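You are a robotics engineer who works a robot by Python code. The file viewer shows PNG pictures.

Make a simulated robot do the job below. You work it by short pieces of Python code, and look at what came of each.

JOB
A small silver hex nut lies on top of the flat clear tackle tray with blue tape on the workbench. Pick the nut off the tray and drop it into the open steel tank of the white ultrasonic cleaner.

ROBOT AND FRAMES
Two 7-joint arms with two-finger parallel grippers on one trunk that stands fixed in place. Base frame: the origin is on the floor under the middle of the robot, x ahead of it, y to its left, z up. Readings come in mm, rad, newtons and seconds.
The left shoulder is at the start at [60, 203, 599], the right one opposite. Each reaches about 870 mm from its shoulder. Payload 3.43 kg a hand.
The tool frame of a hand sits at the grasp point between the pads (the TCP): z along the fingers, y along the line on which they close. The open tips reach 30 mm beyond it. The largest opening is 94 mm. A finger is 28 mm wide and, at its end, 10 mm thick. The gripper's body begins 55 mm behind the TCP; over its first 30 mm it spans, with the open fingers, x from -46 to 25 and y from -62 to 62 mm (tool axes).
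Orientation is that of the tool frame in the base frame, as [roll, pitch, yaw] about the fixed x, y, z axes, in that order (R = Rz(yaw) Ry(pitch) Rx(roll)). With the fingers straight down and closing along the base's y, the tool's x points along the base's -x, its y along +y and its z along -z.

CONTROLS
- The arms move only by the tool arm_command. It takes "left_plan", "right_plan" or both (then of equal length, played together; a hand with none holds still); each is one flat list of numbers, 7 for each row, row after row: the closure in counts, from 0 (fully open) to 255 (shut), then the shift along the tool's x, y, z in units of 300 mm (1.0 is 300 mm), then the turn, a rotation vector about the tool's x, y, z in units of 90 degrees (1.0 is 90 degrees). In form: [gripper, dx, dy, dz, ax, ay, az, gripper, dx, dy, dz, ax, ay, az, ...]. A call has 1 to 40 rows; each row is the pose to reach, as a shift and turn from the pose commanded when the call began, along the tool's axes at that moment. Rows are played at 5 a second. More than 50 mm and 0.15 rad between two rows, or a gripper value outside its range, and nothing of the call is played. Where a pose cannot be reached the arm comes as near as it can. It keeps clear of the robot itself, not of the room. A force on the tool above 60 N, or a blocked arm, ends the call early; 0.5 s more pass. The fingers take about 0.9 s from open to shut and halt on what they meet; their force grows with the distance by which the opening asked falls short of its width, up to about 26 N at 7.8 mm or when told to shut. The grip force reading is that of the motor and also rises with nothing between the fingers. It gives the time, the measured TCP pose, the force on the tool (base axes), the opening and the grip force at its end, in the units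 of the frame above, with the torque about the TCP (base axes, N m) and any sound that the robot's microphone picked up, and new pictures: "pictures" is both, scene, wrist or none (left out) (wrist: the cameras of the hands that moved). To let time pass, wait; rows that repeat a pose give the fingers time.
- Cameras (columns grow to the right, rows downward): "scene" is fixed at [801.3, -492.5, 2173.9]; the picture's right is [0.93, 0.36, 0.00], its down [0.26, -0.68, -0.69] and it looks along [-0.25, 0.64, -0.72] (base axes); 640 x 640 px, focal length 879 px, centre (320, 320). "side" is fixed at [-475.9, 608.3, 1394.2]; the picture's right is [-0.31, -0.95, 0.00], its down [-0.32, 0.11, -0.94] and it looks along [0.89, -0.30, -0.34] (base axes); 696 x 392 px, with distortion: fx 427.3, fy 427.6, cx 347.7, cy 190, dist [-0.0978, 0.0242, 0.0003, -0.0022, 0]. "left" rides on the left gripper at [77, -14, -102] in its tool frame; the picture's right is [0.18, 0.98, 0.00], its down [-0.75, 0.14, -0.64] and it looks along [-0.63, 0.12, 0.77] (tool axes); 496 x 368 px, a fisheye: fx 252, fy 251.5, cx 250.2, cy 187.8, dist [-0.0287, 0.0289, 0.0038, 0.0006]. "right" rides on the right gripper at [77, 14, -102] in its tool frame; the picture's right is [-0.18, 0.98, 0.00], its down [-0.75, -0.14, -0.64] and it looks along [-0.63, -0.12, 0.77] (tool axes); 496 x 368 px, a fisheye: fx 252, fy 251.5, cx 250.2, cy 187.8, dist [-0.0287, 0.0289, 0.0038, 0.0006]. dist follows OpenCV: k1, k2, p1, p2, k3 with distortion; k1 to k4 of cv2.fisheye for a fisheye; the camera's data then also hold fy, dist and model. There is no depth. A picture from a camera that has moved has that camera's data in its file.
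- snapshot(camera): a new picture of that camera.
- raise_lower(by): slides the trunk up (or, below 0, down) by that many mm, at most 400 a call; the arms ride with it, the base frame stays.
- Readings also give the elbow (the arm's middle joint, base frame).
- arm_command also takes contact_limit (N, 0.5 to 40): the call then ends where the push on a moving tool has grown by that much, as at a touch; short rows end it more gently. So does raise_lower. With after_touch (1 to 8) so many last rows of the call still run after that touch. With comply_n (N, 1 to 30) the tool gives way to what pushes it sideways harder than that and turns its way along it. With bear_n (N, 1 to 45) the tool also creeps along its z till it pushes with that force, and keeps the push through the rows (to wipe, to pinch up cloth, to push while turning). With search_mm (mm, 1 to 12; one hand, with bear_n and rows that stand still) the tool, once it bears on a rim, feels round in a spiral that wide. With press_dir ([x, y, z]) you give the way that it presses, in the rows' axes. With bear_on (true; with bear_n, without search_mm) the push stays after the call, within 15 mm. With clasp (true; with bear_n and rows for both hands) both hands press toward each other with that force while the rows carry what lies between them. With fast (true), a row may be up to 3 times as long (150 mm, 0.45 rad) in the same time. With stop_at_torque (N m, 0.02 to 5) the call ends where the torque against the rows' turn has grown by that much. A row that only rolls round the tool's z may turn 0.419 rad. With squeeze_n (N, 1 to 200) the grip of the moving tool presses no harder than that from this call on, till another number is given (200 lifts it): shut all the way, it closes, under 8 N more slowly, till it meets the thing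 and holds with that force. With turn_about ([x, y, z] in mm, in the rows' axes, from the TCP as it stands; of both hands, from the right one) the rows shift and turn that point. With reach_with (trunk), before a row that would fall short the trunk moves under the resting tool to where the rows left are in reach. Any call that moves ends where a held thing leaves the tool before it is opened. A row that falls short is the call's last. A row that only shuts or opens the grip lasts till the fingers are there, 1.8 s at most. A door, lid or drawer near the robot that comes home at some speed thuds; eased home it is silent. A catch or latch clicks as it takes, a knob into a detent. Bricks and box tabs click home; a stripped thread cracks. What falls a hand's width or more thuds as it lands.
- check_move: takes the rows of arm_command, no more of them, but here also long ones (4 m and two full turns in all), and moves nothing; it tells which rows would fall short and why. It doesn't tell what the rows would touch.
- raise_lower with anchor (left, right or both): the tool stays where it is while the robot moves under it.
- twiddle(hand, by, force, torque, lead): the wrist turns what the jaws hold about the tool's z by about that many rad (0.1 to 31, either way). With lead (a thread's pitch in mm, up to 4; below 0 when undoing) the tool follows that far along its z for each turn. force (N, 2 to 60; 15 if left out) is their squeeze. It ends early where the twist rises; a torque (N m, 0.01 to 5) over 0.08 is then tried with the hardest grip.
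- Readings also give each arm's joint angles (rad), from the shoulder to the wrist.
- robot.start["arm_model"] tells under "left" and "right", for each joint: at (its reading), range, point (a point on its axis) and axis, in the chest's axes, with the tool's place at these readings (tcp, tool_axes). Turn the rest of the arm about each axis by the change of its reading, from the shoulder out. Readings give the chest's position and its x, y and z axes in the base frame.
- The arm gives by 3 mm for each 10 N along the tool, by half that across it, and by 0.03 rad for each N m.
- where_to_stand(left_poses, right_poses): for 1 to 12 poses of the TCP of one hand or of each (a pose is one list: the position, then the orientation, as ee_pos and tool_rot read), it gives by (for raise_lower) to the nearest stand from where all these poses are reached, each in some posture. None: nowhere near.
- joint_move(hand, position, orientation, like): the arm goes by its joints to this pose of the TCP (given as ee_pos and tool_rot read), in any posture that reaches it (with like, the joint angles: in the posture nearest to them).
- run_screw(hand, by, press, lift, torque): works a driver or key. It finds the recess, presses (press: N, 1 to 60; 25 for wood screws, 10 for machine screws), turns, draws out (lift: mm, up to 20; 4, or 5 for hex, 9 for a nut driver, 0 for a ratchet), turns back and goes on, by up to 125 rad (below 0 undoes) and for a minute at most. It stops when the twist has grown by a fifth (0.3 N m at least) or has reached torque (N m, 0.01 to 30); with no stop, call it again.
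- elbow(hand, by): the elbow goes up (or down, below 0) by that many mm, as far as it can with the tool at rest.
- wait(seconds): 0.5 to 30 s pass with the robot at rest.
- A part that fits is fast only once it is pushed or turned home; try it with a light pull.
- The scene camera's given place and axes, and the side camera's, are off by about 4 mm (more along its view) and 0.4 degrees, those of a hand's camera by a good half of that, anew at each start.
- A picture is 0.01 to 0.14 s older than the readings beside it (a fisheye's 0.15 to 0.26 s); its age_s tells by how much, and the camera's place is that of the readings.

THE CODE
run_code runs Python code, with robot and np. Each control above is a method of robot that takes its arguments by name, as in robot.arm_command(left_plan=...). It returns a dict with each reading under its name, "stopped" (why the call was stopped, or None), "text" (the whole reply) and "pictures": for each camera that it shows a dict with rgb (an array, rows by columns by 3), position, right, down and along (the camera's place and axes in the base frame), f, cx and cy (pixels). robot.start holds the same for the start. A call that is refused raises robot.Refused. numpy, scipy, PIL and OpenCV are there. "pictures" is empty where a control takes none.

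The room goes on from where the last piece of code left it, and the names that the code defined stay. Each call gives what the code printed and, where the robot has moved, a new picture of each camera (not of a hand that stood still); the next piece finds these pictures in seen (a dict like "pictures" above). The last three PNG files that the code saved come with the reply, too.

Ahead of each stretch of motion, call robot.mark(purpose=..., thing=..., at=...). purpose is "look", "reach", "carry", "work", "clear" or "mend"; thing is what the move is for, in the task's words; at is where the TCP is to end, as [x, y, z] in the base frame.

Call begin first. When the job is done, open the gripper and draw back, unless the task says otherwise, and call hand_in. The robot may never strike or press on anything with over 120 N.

Request:
begin()

```text
The code runs in /workdir/runs/start0.
t: 0.0
left_ee_pos: [151.9, 474.1, 884.7]
left_tool_rot: [3.14, -0.003, -3.14]
left_wrist_force: [0.5, -0.1, -0.3]
left_wrist_torque: [-0.01, 0.01, -0.01]
left_width: 93.9
left_grip_force: 0.3
left_joint angles: [1.105, -0.412, 0.126, 1.306, -0.152, 1.948, -1.059]
left_elbow: [15.9, 227.9, 940.5]
right_ee_pos: [424.8, -203.1, 857.8]
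right_tool_rot: [-3.141, -0.003, -3.141]
right_wrist_force: [0.0, 0.3, -0.4]
right_wrist_torque: [-0.01, -0.01, 0.04]
right_width: 94.1
right_grip_force: 0.1
right_joint angles: [-0.386, 0.175, 0.037, 1.175, -0.346, 1.92, 0.323]
right_elbow: [149.2, -278.4, 924.3]
trunk travel left (down, up): [-154.0, 96.0]
chest position: [1.0, -0.1, 597.6]
chest axes: [[1.0, 0.0, -0.0012], [0.0, 1.0, -0.0004], [0.0012, 0.0004, 1.0]]
at 0 s; pictures: scene, right, left, side
```

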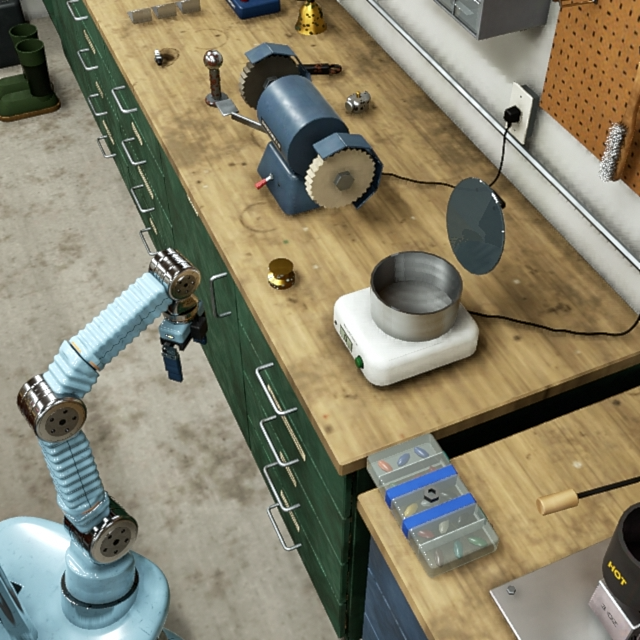

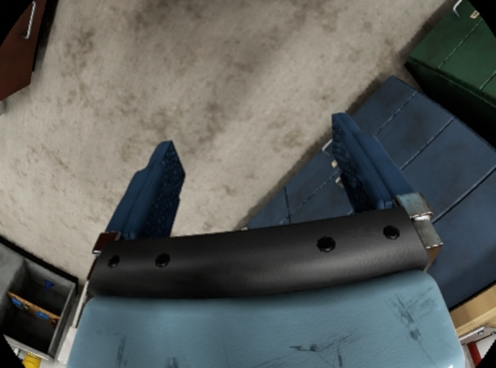

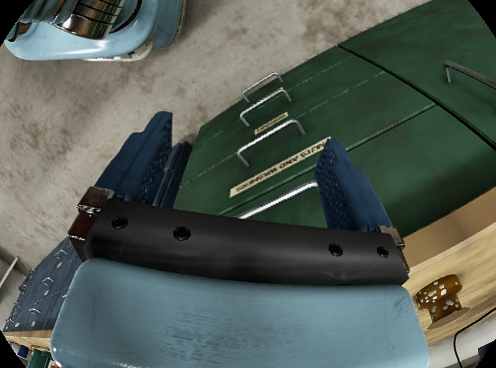

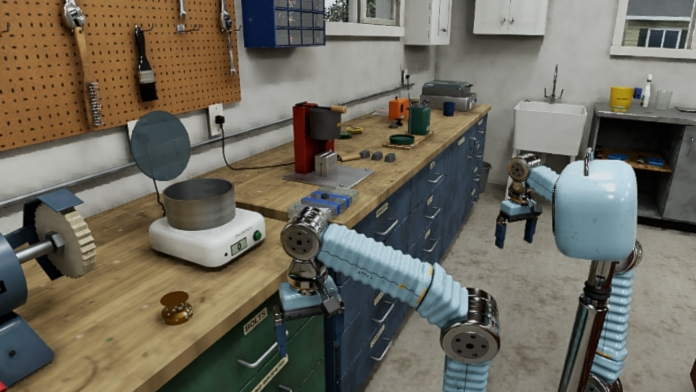

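```python
from PIL import Image
import cv2
S=robot.start
print(S.keys())
for k,v in S['pictures'].items():
    print(k,{a:(b if a!='rgb' else b.shape) for a,b in v.items()})
print(S['arm_model'])
def crop(p,box,sc,name):
    im=Image.fromarray(p['rgb']).crop(box); im=im.resize((im.width*sc,im.height*sc),Image.BICUBIC); im.save(name)
crop(S['pictures']['scene'],(350,420,510,590),6,'a.png')
crop(S['pictures']['side'],(270,160,390,240),8,'b.png')
crop(S['pictures']['side'],(110,100,290,280),5,'c.png')
```

```text
dict_keys(['stopped', 'text', 't', 'left_ee_pos', 'left_tool_rot', 'left_wrist_force', 'left_wrist_torque', 'left_width', 'left_grip_force', 'left_joint angles', 'left_elbow', 'right_ee_pos', 'right_tool_rot', 'right_wrist_force', 'right_wrist_torque', 'right_width', 'right_grip_force', 'right_joint angles', 'right_elbow', 'trunk travel left (down, up)', 'chest position', 'chest axes', 'pictures', 'arm_model'])
scene {'position': array([ 801.3, -492.5, 2173.9]), 'right': array([0.9329, 0.3602, 0.    ]), 'down': array([ 0.2607, -0.6752, -0.69  ]), 'along': array([-0.2486,  0.6437, -0.7238]), 'f': 879.2, 'cx': 320.0, 'cy': 320.0, 'age_s': 0.034, 'rgb': (640, 640, 3)}
right {'position': array([ 346.2, -187.3,  958.8]), 'right': array([1.824e-01, 9.832e-01, 6.000e-04]), 'down': array([ 0.7539, -0.1402,  0.6419]), 'along': array([ 0.6312, -0.1167, -0.7668]), 'f': 252.0, 'cx': 250.2, 'cy': 187.8, 'fy': 251.5, 'dist': array([-0.0287,  0.0289,  0.0038,  0.0006]), 'model': 'fisheye', 'age_s': 0.224, 'rgb': (368, 496, 3)}
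left {'position': array([ 74.2, 459.7, 985.9]), 'right': array([-1.847e-01,  9.828e-01,  8.000e-04]), 'down': array([0.7549, 0.1413, 0.6405]), 'along': array([ 0.6294,  0.1189, -0.768 ]), 'f': 252.0, 'cx': 250.2, 'cy': 187.8, 'fy': 251.5, 'dist': array([-0.0287,  0.0289,  0.0038,  0.0006]), 'model': 'fisheye', 'age_s': 0.16, 'rgb': (368, 496, 3)}
side {'position': array([-475.9,  608.3, 1394.2]), 'right': array([-0.3141, -0.9494,  0.    ]), 'down': array([-0.3204,  0.106 , -0.9413]), 'along': array([ 0.8937, -0.2957, -0.3374]), 'f': 427.3, 'cx': 347.7, 'cy': 190.0, 'fy': 427.6, 'dist': array([-0.0978,  0.0242,  0.0003, -0.0022,  0.    ]), 'model': 'radial', 'age_s': 0.023, 'rgb': (392, 696, 3)}
{'left': {'at': [1.10392, -0.41277, 0.12514, 1.30603, -0.15237, 1.94761, -1.05907], 'range': [[-2.25147, 2.25147], [-1.46608, 2.05949], [-2.56563, 2.56563], [0.03491, 2.56563], [-2.86234, 2.86234], [-2.00713, 2.00713], [-3.00197, 3.00197]], 'point': [[59.5, 147.1, -150.9], [59.3, 202.6, 1.2], [40.6, 200.3, 102.4], [15.9, 225.7, 342.8], [50.6, 299.0, 413.8], [148.6, 473.6, 493.3], [148.7, 473.7, 423.3]], 'axis': [[-0.0011, 0.3426, 0.9395], [-0.8928, 0.4228, -0.1553], [0.1817, 0.0227, -0.9831], [-0.8344, 0.5326, -0.1419], [-0.4547, -0.8106, -0.3689], [-0.872, 0.4896, -0.0009], [-0.0013, -0.0005, 1.0]], 'slides': [False, False, False, False, False, False, False], 'tcp': [148.9, 473.7, 288.3], 'tool_axes': [[-1.0, -0.0001, -0.0013], [-0.0001, 1.0, 0.0005], [0.0013, 0.0005, -1.0]]}, 'right': {'at': [-0.38485, 0.17488, 0.03595, 1.17513, -0.34627, 1.91951, 0.32236], 'range': [[-2.25147, 2.25147], [-1.46608, 2.05949], [-2.56563, 2.56563], [0.03491, 2.56563], [-2.86234, 2.86234], [-2.00713, 2.00713], [-3.00197, 3.00197]], 'point': [[59.5, -147.5, -151.0], [59.3, -203.0, 1.1], [75.8, -231.5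, 98.6], [147.0, -282.0, 325.4], [230.1, -267.3, 392.4], [422.0, -203.2, 466.3], [422.1, -203.2, 396.3]], 'axis': [[0.0011, 0.3433, -0.9393], [-0.3758, 0.8705, 0.3177], [0.1601, -0.2767, 0.9476], [-0.4084, 0.8554, 0.3188], [0.891, 0.2975, 0.3431], [-0.3167, 0.9485, 0.0], [0.0015, 0.0005, -1.0]], 'slides': [False, False, False, False, False, False, False], 'tcp': [422.3, -203.1, 261.3], 'tool_axes': [[-1.0, 0.0, -0.0015], [0.0, 1.0, 0.0005], [0.0015, 0.0005, -1.0]]}}
at 0 s; pictures: a.png, b.png, c.png
```

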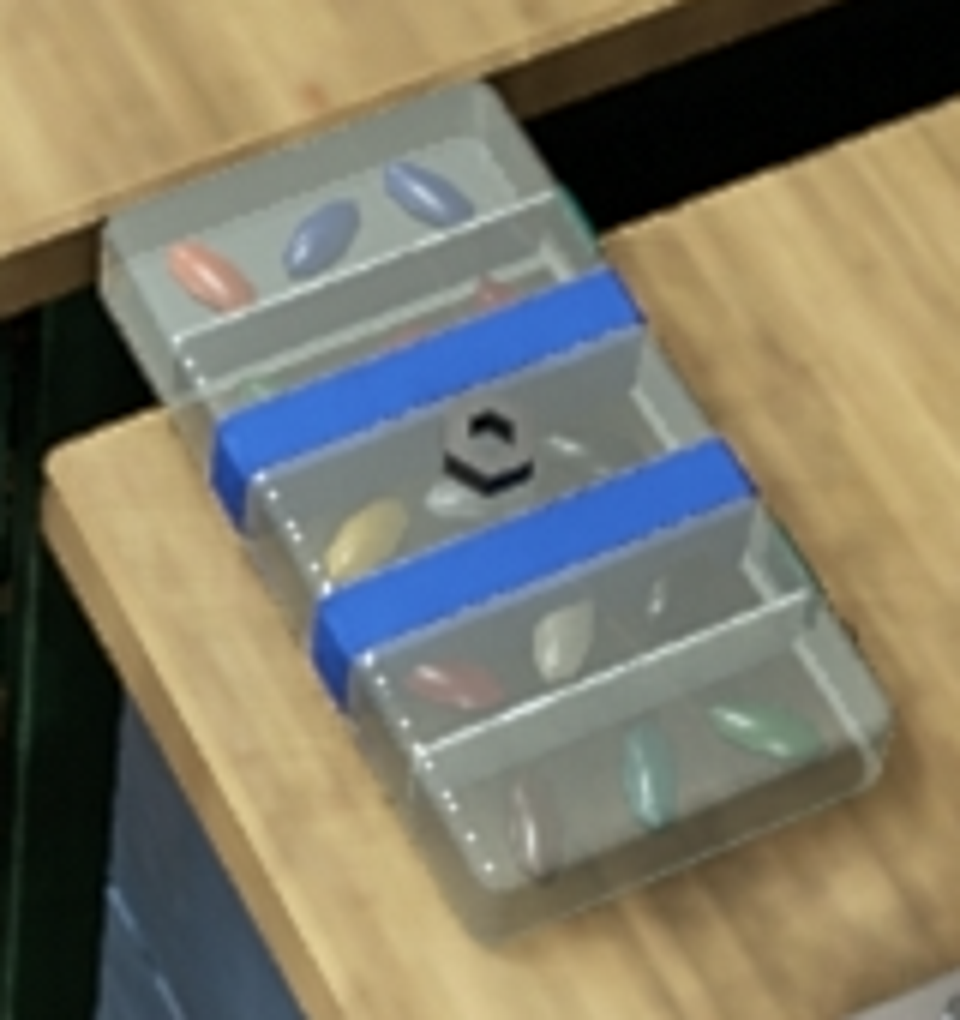

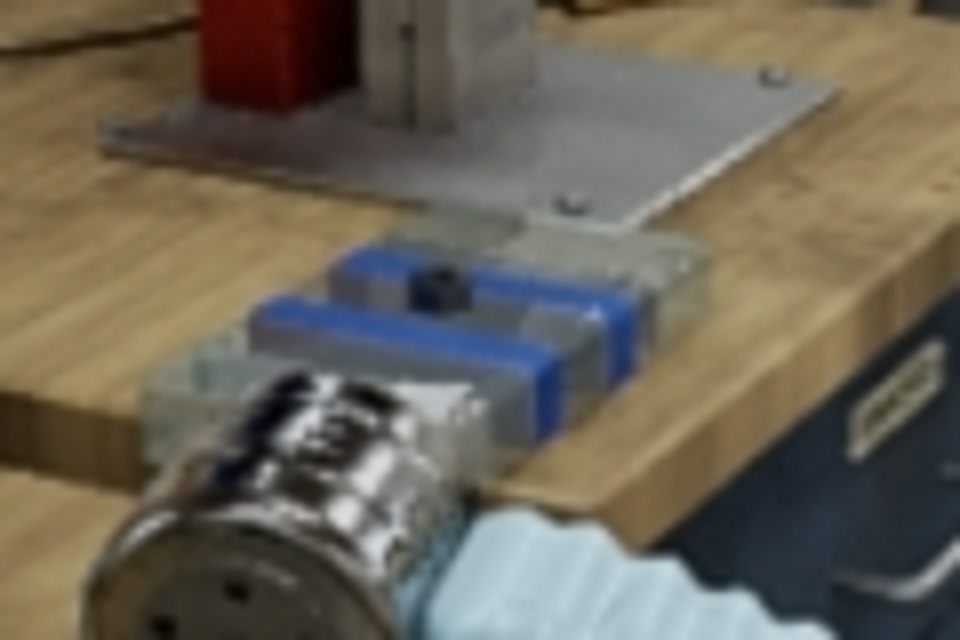

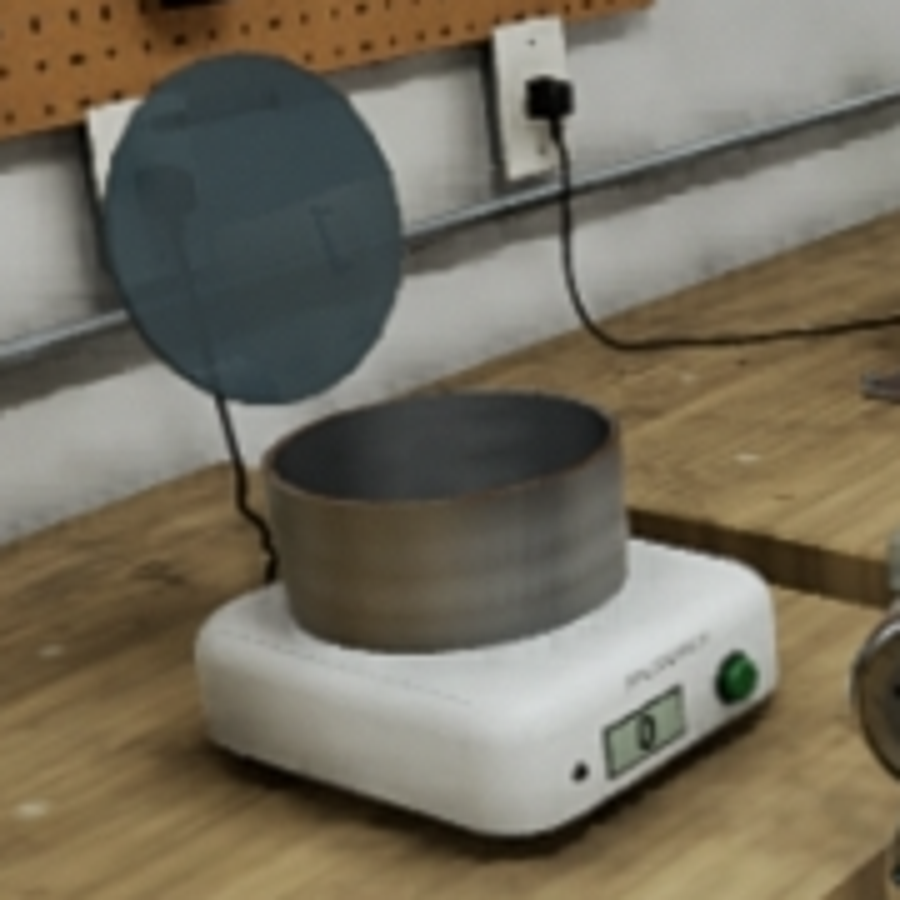

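```python
from scipy.spatial.transform import Rotation as Rot
np.set_printoptions(precision=3,suppress=True)
def K(p): return np.array([[p['f'],0,p['cx']],[0,p.get('fy',p['f']),p['cy']],[0,0,1.]])
def Rc(p): return np.stack([p['right'],p['down'],p['along']],1)
def ray(p,uv):
    a=np.array(uv,float).reshape(1,1,2)
    m=p.get('model')
    if m=='fisheye': n=cv2.fisheye.undistortPoints(a,K(p),np.array(p['dist'],float)).ravel()
    elif m=='radial': n=cv2.undistortPoints(a,K(p),np.array(p['dist'],float)).ravel()
    else: n=(a.ravel()-[p['cx'],p['cy']])/p['f']
    d=Rc(p)@np.array([n[0],n[1],1]); return np.array(p['position'],float),d/np.linalg.norm(d)
def proj(p,X):
    X=np.atleast_2d(X); c=(X-p['position'])@np.linalg.inv(Rc(p)).T
    m=p.get('model')
    if m=='fisheye': return cv2.fisheye.projectPoints(c.reshape(-1,1,3),np.zeros(3),np.zeros(3),K(p),np.array(p['dist'],float))[0].reshape(-1,2)
    d=np.array(p['dist'],float) if m=='radial' else np.zeros(5)
    return cv2.projectPoints(c.reshape(-1,1,3),np.zeros(3),np.zeros(3),K(p),d)[0].reshape(-1,2)
def tri(*rs):
    A=np.zeros((3,3));b=np.zeros(3)
    for o,d in rs:
        M=np.eye(3)-np.outer(d,d);A+=M;b+=M@o
    X=np.linalg.solve(A,b)
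    return X,[round(float(np.linalg.norm(np.cross(X-o,d))),1) for o,d in rs]
def onz(p,uv,z):
    o,d=ray(p,uv); return o+d*(z-o[2])/d[2]
sc=S['pictures']['scene'];sd=S['pictures']['side']
A=lambda x,y:(350+x/6-.5,420+y/6-.5)
B=lambda x,y:(270+x/8-.5,160+y/8-.5)
C=lambda x,y:(110+x/5-.5,100+y/5-.5)
print('nut',tri(ray(sc,A(490,432)),ray(sd,B(440,275))))
print('tape1 far L',tri(ray(sc,A(605,265)),ray(sd,B(250,315))))
print('tape1 near',tri(ray(sc,A(220,425)),ray(sd,B(535,365))))
print('tape2 near',tri(ray(sc,A(355,652)),ray(sd,B(635,293))))
print('tape2 far',tri(ray(sc,A(718,438)),ray(sd,B(330,268))))
print('bench corner',tri(ray(sc,A(45,455)),ray(sd,B(600,508))))
print('plate corner',tri(ray(sc,(490,591)),ray(sd,B(620,226))))
crop(sc,(320,160,520,400),5,'a.png')
```

```text
nut (array([687.033, 298.624, 952.368]), [2.1, 2.1])
tape1 far L (array([700.545, 369.339, 940.444]), [2.9, 2.9])
tape1 near (array([616.762, 282.517, 940.446]), [1.6, 1.6])
tape2 near (array([671.565, 227.121, 942.32 ]), [2.4, 2.4])
tape2 far (array([744.176, 327.635, 938.808]), [2.3, 2.3])
bench corner (array([568.15 , 275.775, 905.092]), [3.7, 3.7])
plate corner (array([816.881, 184.644, 915.492]), [1.7, 1.7])
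at 0 s; pictures: a.png
```

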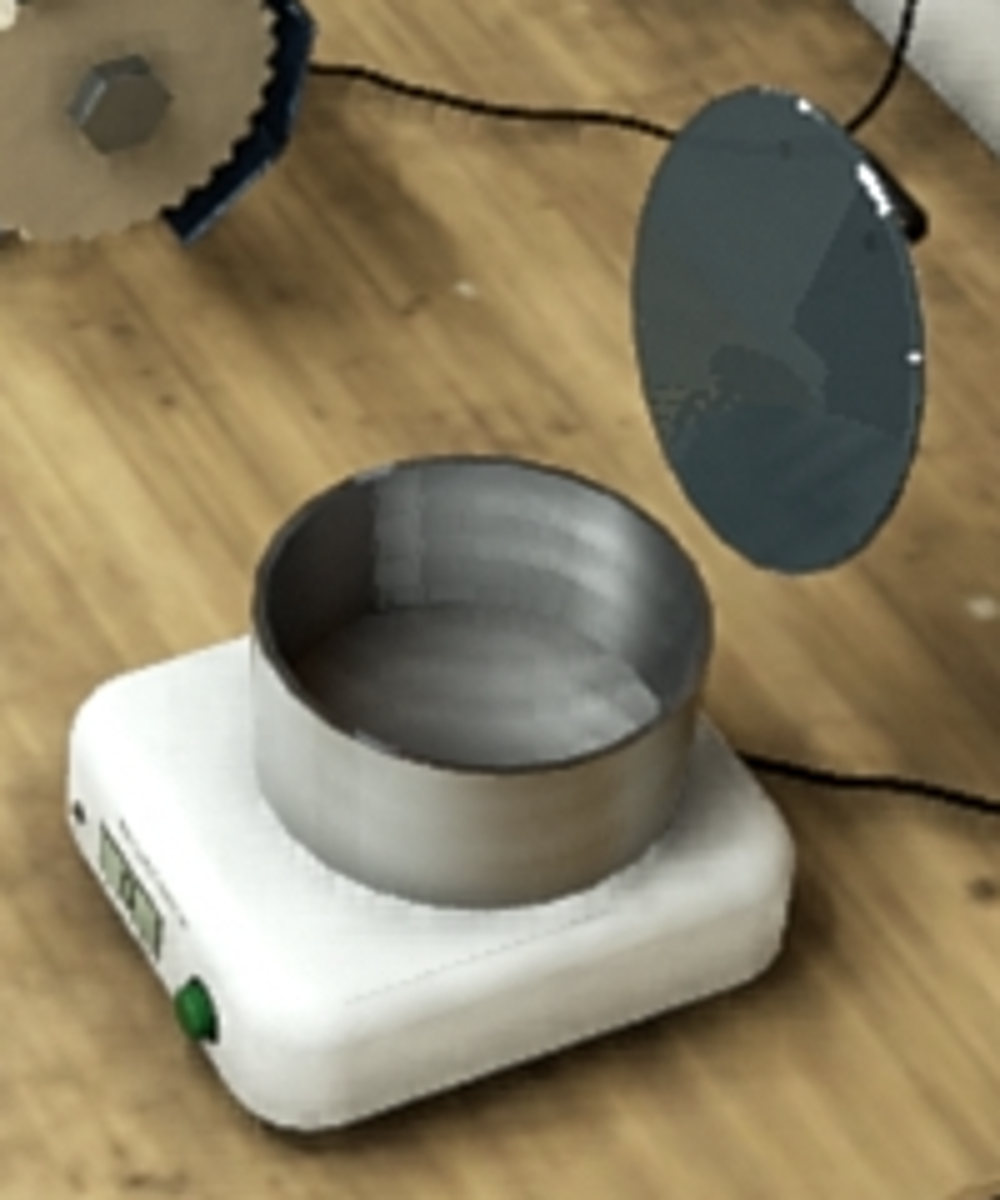

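```python
from scipy.optimize import least_squares
D=lambda x,y:(320+x/5-.5,160+y/5-.5)
rs=[D(*q) for q in [(252,600),(300,510),(450,455),(600,485),(711,610),(660,725),(500,772),(350,735),(275,665)]]
rd=[C(*q) for q in [(263,465),(330,415),(470,390),(580,400),(620,432),(560,475),(400,505),(300,495)]]
def res(x):
    o=[]
    for p,l in((sc,rs),(sd,rd)):
        for uv in l: o.append(np.linalg.norm(onz(p,uv,x[2])[:2]-x[:2])-x[3])
    return o
f=least_squares(res,[560,600,1000,80]);print(f.x,f.fun)
tank=f.x
print('lid centre',tri(ray(sc,D(778,330)),ray(sd,C(253,228))))
print('button',tri(ray(sc,D(195,1008)),ray(sd,C(738,678))))
for z in (900,915,930,945):
    print(z,onz(sc,D(490,906),z), np.linalg.norm(onz(sc,D(490,906),z)[:2]-tank[:2]), np.linalg.norm(onz(sc,D(450,603),z)[:2]-tank[:2]))
for q in [(445,445),(447,415),(487,392),(530,415),(535,455),(490,477)]: print(onz(sc,A(*q),951))
print('tray',[onz(sc,A(*q),940) for q in [(100,225),(485,75),(895,720),(490,895)]])
```

```text
[ 545.374  652.457 1056.651   82.963] [-0.497  0.979  4.286  4.193  2.94   0.52  -2.676 -3.43  -3.338 -5.073
 -3.925 -0.978  1.127  4.923  3.2    0.711 -2.961]
lid centre (array([ 625.143,  730.261, 1152.1  ]), [2.4, 2.4])
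button (array([482.655, 525.362, 944.061]), [2.9, 2.9])
900 [562.016 656.948 900.   ] 17.23742030274987 170.06946422574458
915 [564.834 643.414 915.   ] 21.458169268600624 154.288389230821
930 [567.651 629.879 930.   ] 31.717898433815034 138.51454547133585
945 [570.469 616.344 945.   ] 43.97550246202196 122.75072068668288
[677.451 293.483 951.   ]
[675.271 302.765 951.   ]
[683.337 313.704 951.   ]
[696.236 310.86  951.   ]
[700.936 299.197 951.   ]
[691.548 288.229 951.   ]
tray [array([565.315, 334.835, 940.   ]), array([651.843, 423.981, 940.   ]), array([809.652, 262.56 , 940.   ]), array([724.887, 176.545, 940.   ])]
at 0 s; pictures: none, as the robot has not moved
```

```python
M=S['arm_model']['left']
q0=np.array(M['at']);rng=np.array(M['range']);P=np.array(M['point']);AX=np.array(M['axis']);AX/=np.linalg.norm(AX,axis=1)[:,None]
CH=np.array(S['chest position']);CA=np.array(S['chest axes']).T
def fk(q,up=0):
    R=np.eye(3);t=np.zeros(3);pts=[]
    for i in range(7):
        pts.append(R@P[i]+t)
        Ri=Rot.from_rotvec(AX[i]*(q[i]-q0[i])).as_matrix()
        t=t+R@(P[i]-Ri@P[i]);R=R@Ri
    p=R@np.array(M['tcp'])+t;Rt=R@np.array(M['tool_axes']).T
    o=CH+[0,0,up]
    return CA@p+o,CA@Rt,np.array(pts)@CA.T+o
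def ori(az,tilt,flip=False):
    a,t=np.radians([az,tilt])
    z=np.array([np.sin(t)*np.cos(a),np.sin(t)*np.sin(a),-np.cos(t)])
    y=np.array([-np.sin(a),np.cos(a),0])*(-1 if flip else 1)
    return np.stack([np.cross(y,z),y,z],1)
def ik(p,R,qi,up=0,w=0.5):
    def r(q):
        a,b,_=fk(q,up); return np.r_[a-p,300*Rot.from_matrix(b@R.T).as_rotvec(),w*(q-qi)]
    f=least_squares(r,np.clip(qi,rng[:,0]+.03,rng[:,1]-.03),bounds=(rng[:,0]+.02,rng[:,1]-.02))
    return f.x,np.linalg.norm(f.fun[:6])
print(fk(q0))
for name,p,azs,tilts in (('nut',np.array([675,301,970]),(-10,50),(30,35,40,45,50)),('tank',np.array([515,625,1085]),(25,43,60),(45,50,55,60,70))):
  for az in azs:
    for t in tilts:
        q,e=ik(p,ori(az,t),np.array([.3 if name=='nut' else .8,.5,0,.5,0,1.5,0]),up=90)
        print(name,az,t,q,round(e,1))
crop(S['pictures']['left'],(60,90,420,270),3,'a.png')
crop(sd,(480,140,560,260),8,'b.png')
crop(sc,(140,240,230,390),6,'c.png')
```

```text
(array([150.246, 473.715, 885.532]), array([[-1., -0.,  0.],
       [-0.,  1.,  0.],
       [-0.,  0., -1.]]), array([[  60.319,  146.94 ,  446.57 ],
       [  60.301,  202.5  ,  598.648],
       [  41.723,  200.241,  699.871],
       [  17.311,  225.737,  940.291],
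       [  52.097,  299.066, 1011.22 ],
       [ 150.192,  473.697, 1090.532],
       [ 150.208,  473.769, 1020.532]]))
nut -10 30 [-0.131  0.725 -0.259  0.221 -0.038  1.629 -0.299] 28.6
nut -10 35 [-0.115  0.72  -0.208  0.221 -0.052  1.574 -0.301] 14.6
nut -10 40 [-0.084  0.714 -0.063  0.222 -0.15   1.519 -0.295] 0.6
nut -10 45 [-0.038  0.5    0.059  0.665 -0.225  1.215 -0.244] 0.0
nut -10 50 [ 0.007  0.409  0.107  0.856 -0.225  1.032 -0.234] 0.0
nut 50 30 [-0.316  0.814 -0.489  0.221 -0.396  1.694  0.685] 43.0
nut 50 35 [-0.333  0.824 -0.504  0.221 -0.441  1.651  0.69 ] 31.3
nut 50 40 [-0.346  0.835 -0.505  0.221 -0.499  1.608  0.701] 19.6
nut 50 45 [-0.364  0.851 -0.562  0.221 -0.507  1.562  0.71 ] 7.9
nut 50 50 [-0.433  0.759 -0.499  0.456 -0.679  1.424  0.815] 0.0
tank 25 45 [ 0.411  0.409 -0.15   0.221 -0.079  1.453 -0.258] 51.7
tank 25 50 [ 0.417  0.409 -0.188  0.221 -0.014  1.395 -0.271] 37.4
tank 25 55 [ 0.435  0.409 -0.167  0.221  0.007  1.337 -0.281] 23.3
tank 25 60 [ 0.468  0.41  -0.085  0.221 -0.022  1.277 -0.288] 9.2
tank 25 70 [ 0.625  0.175  0.152  0.737 -0.069  0.848 -0.293] 0.0
tank 43 45 [ 0.274  0.433 -0.256  0.221 -0.309  1.438  0.036] 46.7
tank 43 50 [ 0.269  0.434 -0.29   0.221 -0.283  1.377  0.034] 31.9
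tank 43 55 [ 0.268  0.436 -0.306  0.221 -0.27   1.315  0.032] 17.2
tank 43 60 [ 0.285  0.438 -0.232  0.221 -0.331  1.254  0.04 ] 2.6
tank 43 70 [ 0.4    0.155  0.071  0.835 -0.682  0.816  0.293] 0.0
tank 60 45 [ 0.166  0.472 -0.376  0.221 -0.485  1.465  0.309] 51.2
tank 60 50 [ 0.159  0.477 -0.378  0.221 -0.515  1.408  0.317] 36.9
tank 60 55 [ 0.154  0.483 -0.379  0.221 -0.545  1.351  0.328] 22.7
tank 60 60 [ 0.138  0.492 -0.446  0.221 -0.518  1.289  0.336] 8.6
tank 60 70 [ 0.165  0.252 -0.09   0.746 -1.057  1.006  0.665] 0.0
at 0 s; pictures: a.png, b.png, c.png
```

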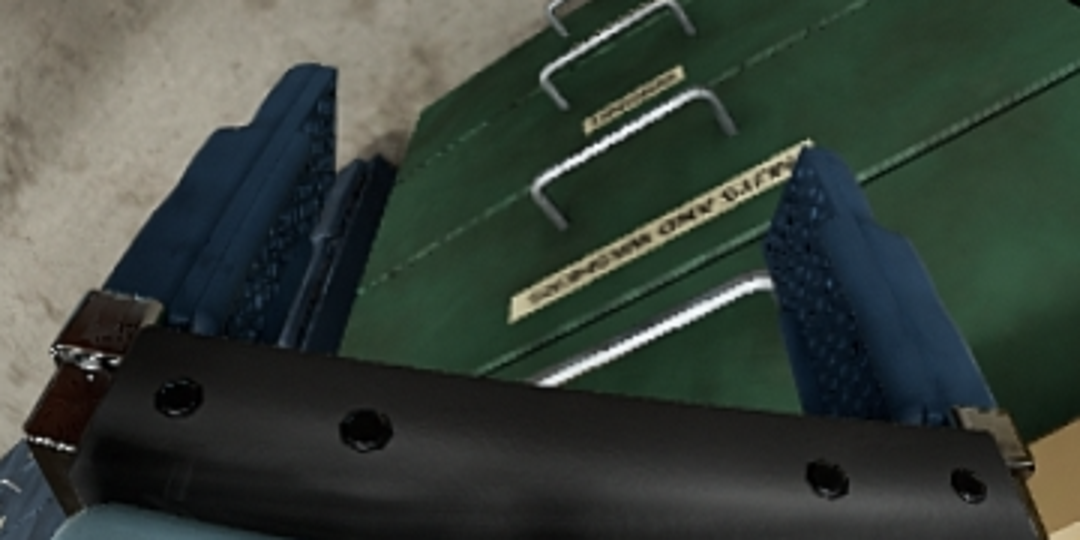

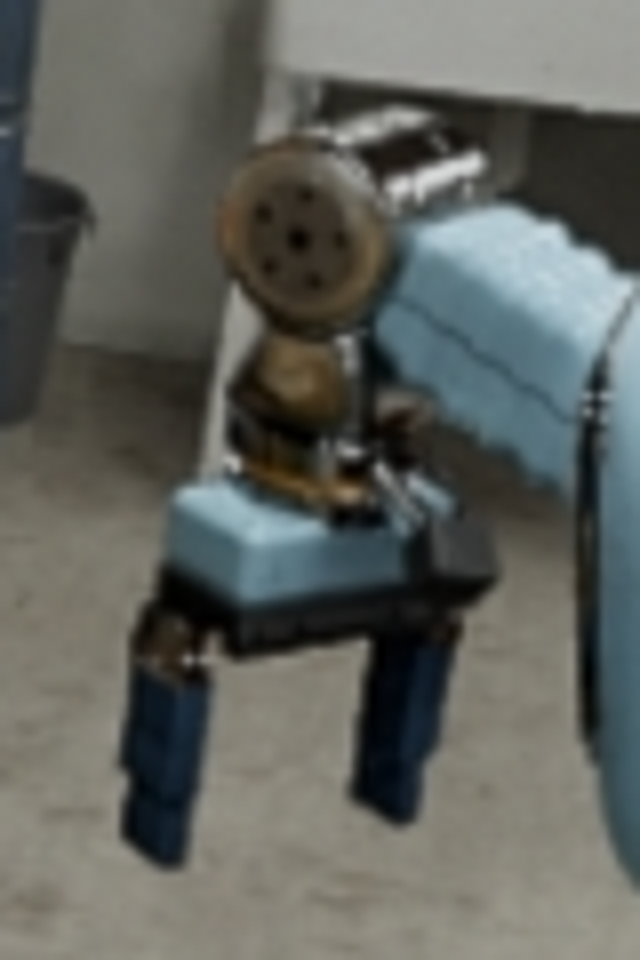

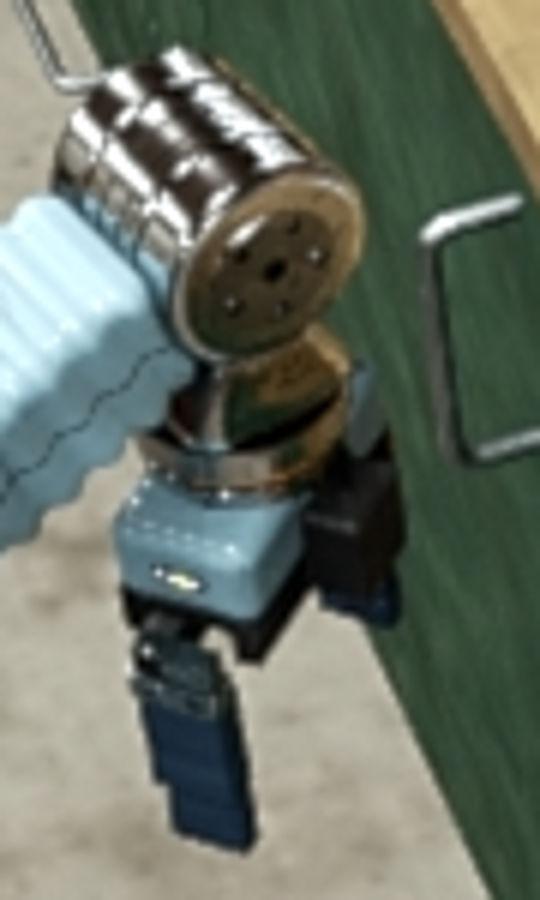

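```python
from PIL import ImageDraw
def over(p,box,s,pts,name,lines=()):
    im=Image.fromarray(p['rgb']).crop(box); im=im.resize((im.width*s,im.height*s),Image.BICUBIC);d=ImageDraw.Draw(im)
    f=lambda X:(proj(p,np.array(X,float))+.5-box[:2])*s
    if len(pts):
      for u,v in f(pts): d.ellipse((u-3,v-3,u+3,v+3),outline='red')
    for l in lines: d.line([tuple(a) for a in f(l)],fill='lime')
    im.save(name)
def pose(r,h='left'): return np.array(r[h+'_ee_pos']),Rot.from_euler('xyz',r[h+'_tool_rot']).as_matrix()
def fing(p,R,w): return [[p+R@np.array([x,s*w/2,z]) for x,z in((14,-20),(14,30),(-14,30),(-14,-20))] for s in(1,-1)]
pL,RL=pose(S);pR,RR=pose(S,'right')
over(sd,(480,140,560,260),8,[S['pictures']['right']['position']],'a.png',fing(pR,RR,94))
over(sd,(260,200,370,370),6,[S['pictures']['left']['position']],'b.png',fing(pL,RL,94))
over(S['pictures']['left'],(60,90,420,270),3,[],'c.png',fing(pL,RL,94))
print('left bench edge')
for z in (890,900,910):
    print(z,[onz(sc,uv,z)[:2] for uv in[(339,465),(200,208),(130,80)]],[onz(sd,uv,z)[:2] for uv in[(130,385),(270,283)]])
print('right bench edge',[onz(sc,uv,908)[:2] for uv in[(358,496),(443,638)]])
print('brass',tri(ray(sc,(281,267)),ray(sd,(174,298))))
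```

```text
left bench edge
890 [array([517.044, 335.429]), array([-24.762, 881.545]), array([-448.845, 1306.269])] [array([107.426, 773.941]), array([341.364, 516.621])]
900 [array([519.258, 328.981]), array([-18.328, 870.843]), array([-439.108, 1292.259])] [array([ 95.856, 770.656]), array([325.155, 518.439])]
910 [array([521.472, 322.532]), array([-11.894, 860.141]), array([-429.371, 1278.249])] [array([ 84.287, 767.371]), array([308.946, 520.257])]
right bench edge [array([572.05 , 277.247]), array([770.355,  92.582])]
brass (array([251.748, 706.32 , 947.515]), [2.1, 2.1])
at 0 s; pictures: a.png, b.png, c.png
```

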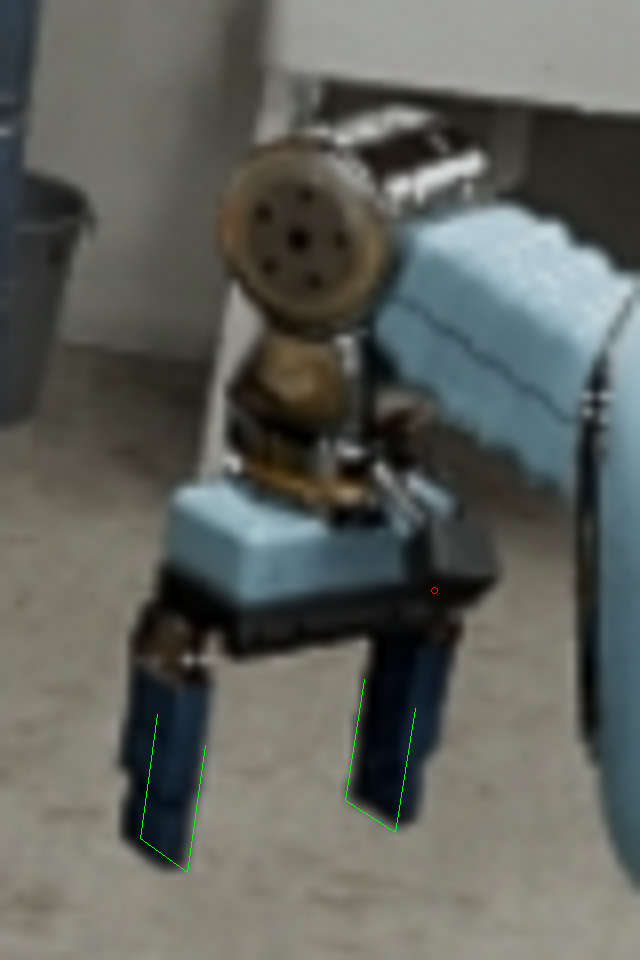

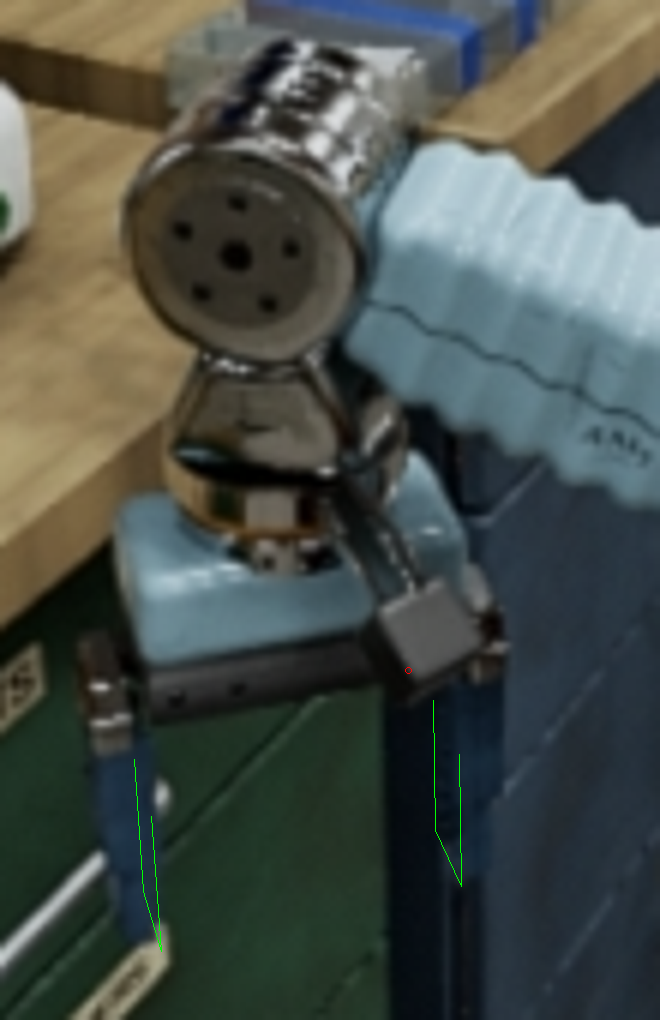

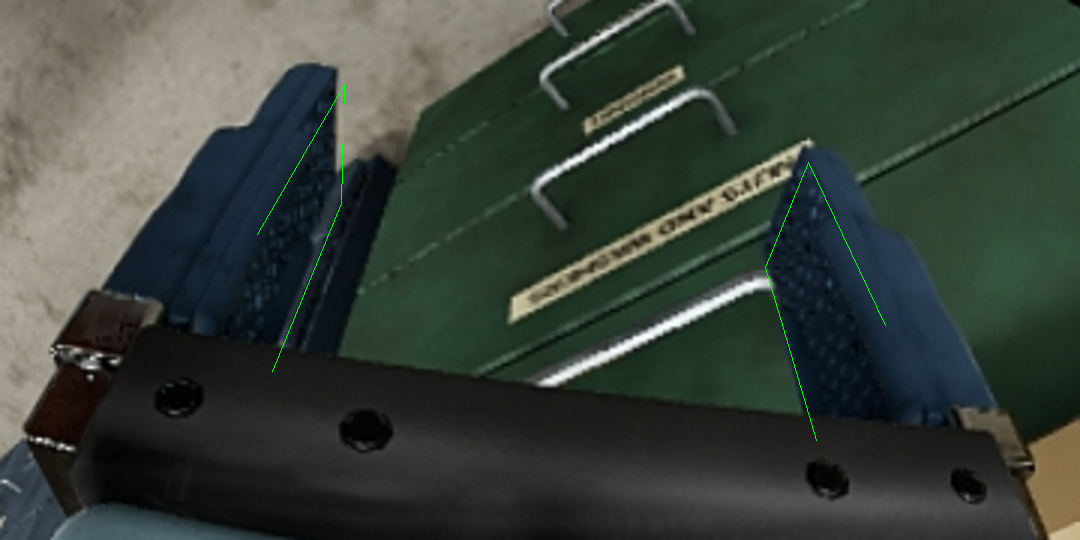

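```python
def snap(c,n=1):
    l=[robot.snapshot(camera=c)['pictures'][c] for _ in range(n)]
    p=dict(l[-1]);p['rgb']=np.mean([a['rgb'] for a in l],0).round().astype(np.uint8);return p
sc2=snap('scene',6);sd2=snap('side',6)
def hexl(c,af,h,ang):
    r=af/np.sqrt(3);a=np.radians(ang+60*np.arange(7))
    top=np.c_[c[0]+r*np.cos(a),c[1]+r*np.sin(a),np.full(7,c[2])]
    bot=top-[0,0,h]
    return [top,bot]+[np.array([t,b]) for t,b in zip(top[:6],bot[:6])]
over(sc2,(416,478,448,510),28,[],'a.png')
c=onz(sc2,A(489,435),951);print(c)
over(sc2,(416,478,448,510),28,[],'b.png',hexl(c,24,11,-10))
over(sd2,(311,184,341,210),28,[],'c.png')
```

```text
[687.639 300.781 951.   ]
at 0 s; pictures: a.png, b.png, c.png
```

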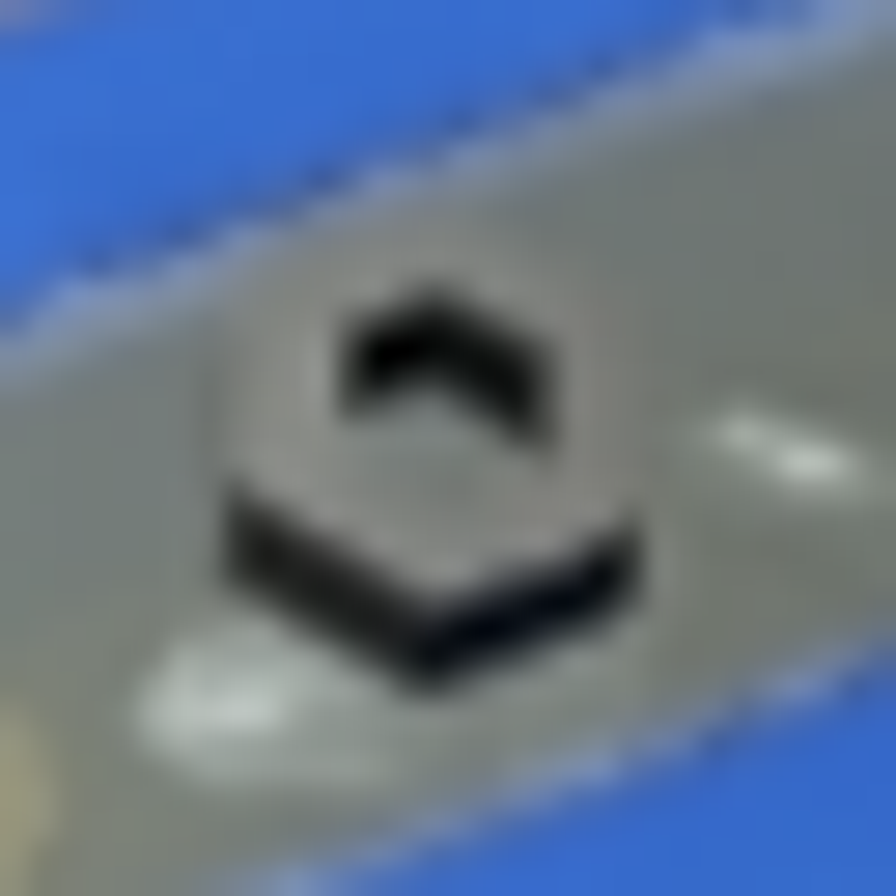

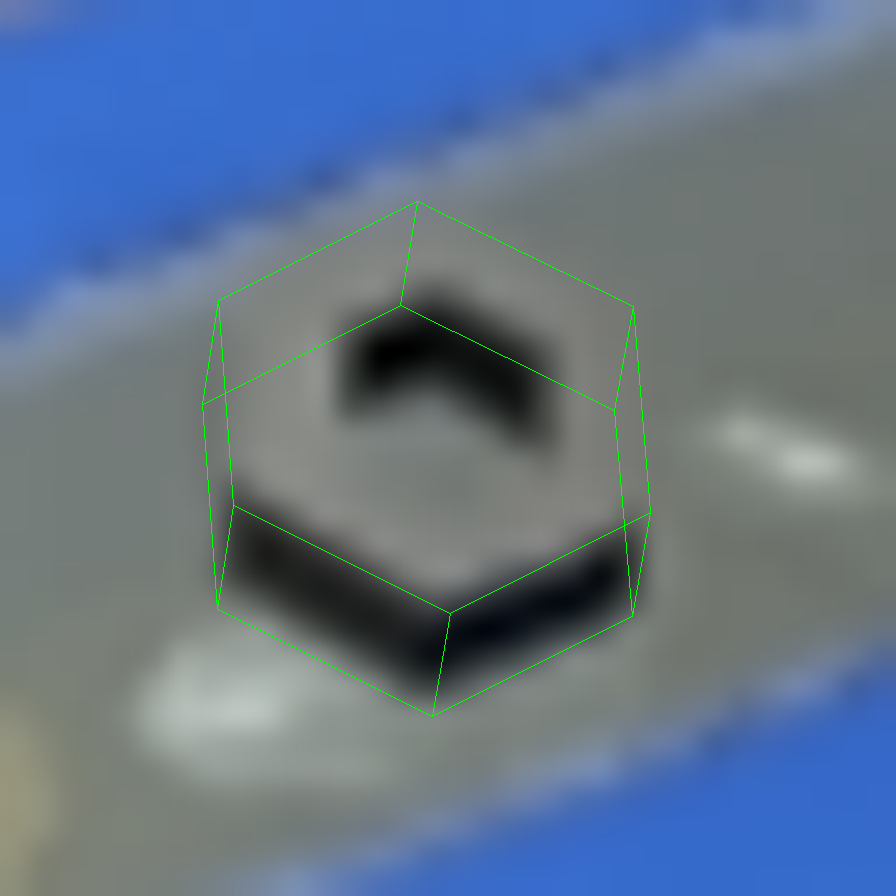

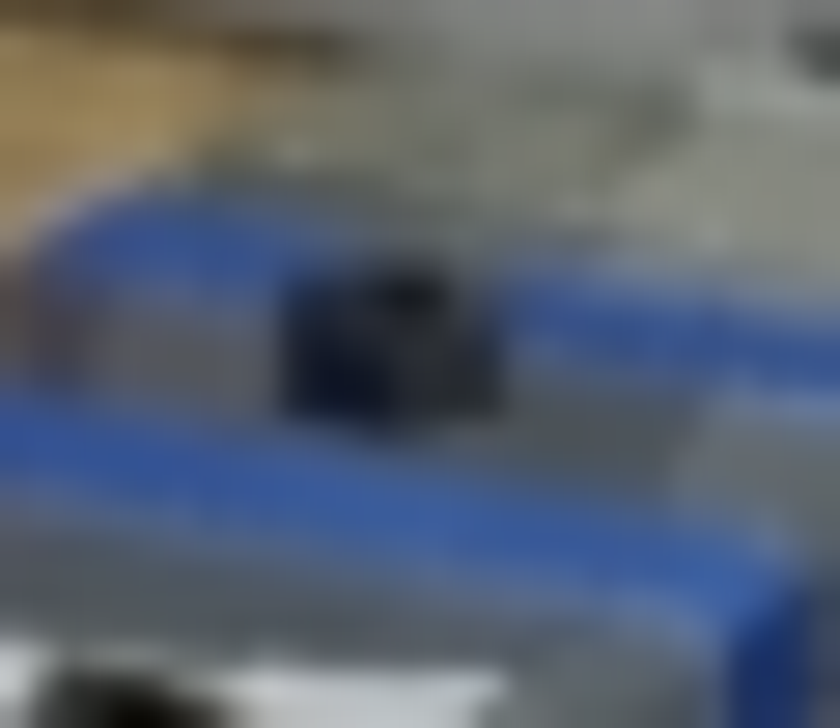

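```python
from scipy.spatial.transform import Slerp
def rows(p0,R0,ps,Rs,gs):
    o=[]
    for p,R,g in zip(ps,Rs,gs):
        o+=[float(g)]+list(R0.T@(p-p0)/300)+list(Rot.from_matrix(R0.T@R).as_rotvec()/(np.pi/2))
    return [float(x) for x in o]
def ease(n):
    t=np.arange(1,n+1)/n; return t*t*(3-2*t)
cnt=lambda w:255*(1-w/94)
nut=np.array([687.3,299.7,940.5])
Rg=ori(-11,44)
tip=np.array([14,0,30.])
pg=nut+[0,0,1.5]-Rg@tip
pre=pg-45*Rg[:,2]
print(pg,pre,ik(pre,Rg,np.array([.3,.5,0,.5,0,1.5,0]),95),ik(pg,Rg,np.array([.3,.5,0,.5,0,1.5,0]),95))
robot.mark(purpose='reach',thing='silver hex nut',at=[float(x) for x in pg])
r=robot.raise_lower(by=95);print(r['text'])
p0,R0=pose(r)
s=ease(18)
ps=[p0+(pre-p0)*u+np.array([0,0,30*np.sin(np.pi*u)]) for u in s]
Rs=Slerp([0,1],Rot.from_matrix([R0,Rg]))(s).as_matrix()
plan=rows(p0,R0,ps,Rs,cnt(46)*s)
print(robot.check_move(left_plan=plan)['text'])
```

```text
[676.729 301.755 973.305] [ 646.044  307.719 1005.676] (array([-0.053,  0.478,  0.053,  0.573, -0.215,  1.347, -0.273]), np.float64(0.0007855652380201513)) (array([-0.039,  0.534,  0.05 ,  0.598, -0.207,  1.264, -0.273]), np.float64(0.0009822705902548666))
t: 1.8
left_ee_pos: [150.8, 473.8, 978.8]
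left_tool_rot: [3.14, -0.003, -3.14]
left_wrist_force: [0.2, -1.5, -0.2]
left_wrist_torque: [0.01, -0.01, -0.01]
left_width: 93.9
left_grip_force: 0.1
left_joint angles: [1.107, -0.414, 0.126, 1.309, -0.152, 1.946, -1.059]
left_elbow: [16.7, 226.2, 1035.7]
right_ee_pos: [424.0, -202.3, 951.8]
right_tool_rot: [-3.141, -0.003, -3.141]
right_wrist_force: [0.1, 0.5, -0.6]
right_wrist_torque: [0.04, 0.01, -0.01]
right_width: 94.1
right_grip_force: 0.1
right_joint angles: [-0.382, 0.175, 0.04, 1.176, -0.347, 1.92, 0.323]
right_elbow: [148.2, -279.2, 1019.8]
trunk travel left (down, up): [-249.0, 1.0]
chest position: [1.3, 0.0, 693.1]
chest axes: [[1.0, 0.0, -0.0012], [0.0, 1.0, -0.0004], [0.0012, 0.0004, 1.0]]
every row is in reach
at 2 s; pictures: scene, right, left, side
```

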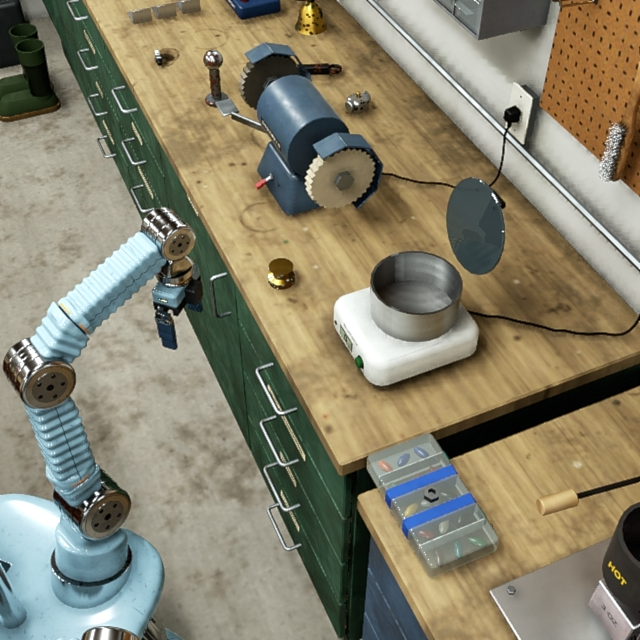

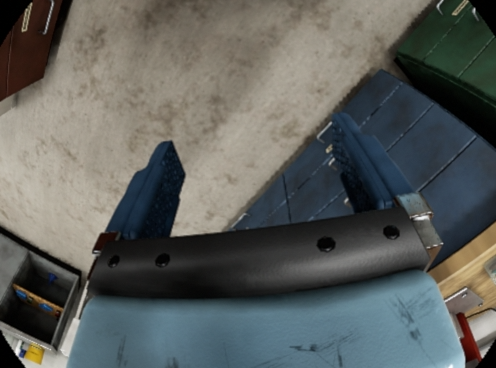

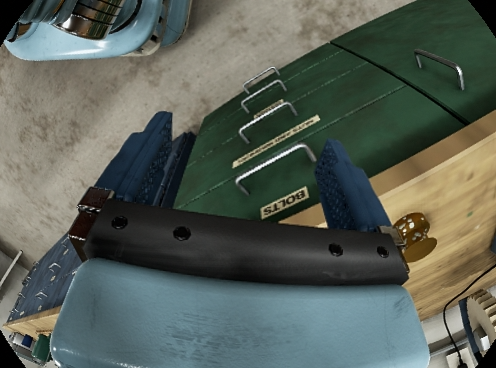

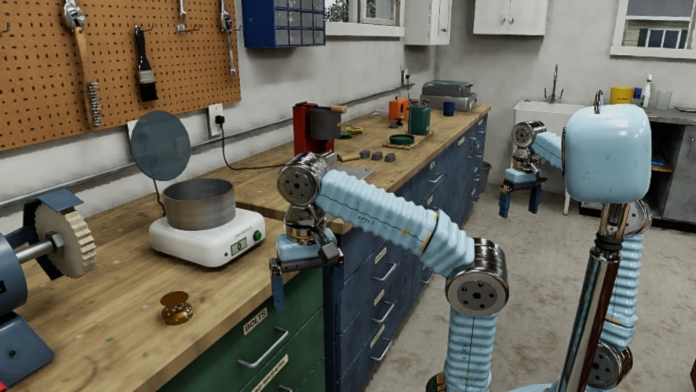

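```python
r=robot.arm_command(left_plan=plan);print(r['text'])
p1,R1=pose(r)
w1=snap('left',4);sc3=snap('scene',3);sd3=snap('side',3)
H=hexl(nut+[0,0,11],24,11,-11)
over(w1,(150,90,350,260),5,[],'a.png',fing(p1,R1,r['left_width'])+H)
over(sc3,(340,400,480,540),7,[],'b.png',fing(p1,R1,r['left_width']))
over(sd3,(280,140,370,230),10,[],'c.png',fing(p1,R1,r['left_width']))
```

```text
t: 6.5
left_ee_pos: [645.2, 307.8, 1010.2]
left_tool_rot: [-3.132, 0.772, 2.954]
left_wrist_force: [-0.2, -0.9, 0.5]
left_wrist_torque: [0.04, 0.02, 0.01]
left_width: 46.1
left_grip_force: 0.1
left_joint angles: [0.229, 0.555, 0.915, 0.546, -0.845, 1.456, -0.119]
left_elbow: [258.7, 313.6, 953.0]
right_ee_pos: [423.9, -202.2, 952.3]
right_tool_rot: [-3.141, -0.003, -3.141]
right_wrist_force: [-0.7, 0.4, -0.2]
right_wrist_torque: [0.01, 0.02, 0.0]
right_width: 94.1
right_grip_force: 0.0
right_joint angles: [-0.384, 0.173, 0.04, 1.176, -0.347, 1.922, 0.325]
right_elbow: [146.9, -282.7, 1017.5]
left joints allow a turn about the tool's z of: [2.793, -3.142]
trunk travel left (down, up): [-249.0, 1.0]
chest position: [1.3, 0.1, 693.8]
chest axes: [[1.0, 0.0, -0.0023], [0.0, 1.0, -0.0004], [0.0023, 0.0004, 1.0]]
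at 7 s; pictures: scene, left, side, a.png, b.png, c.png
```

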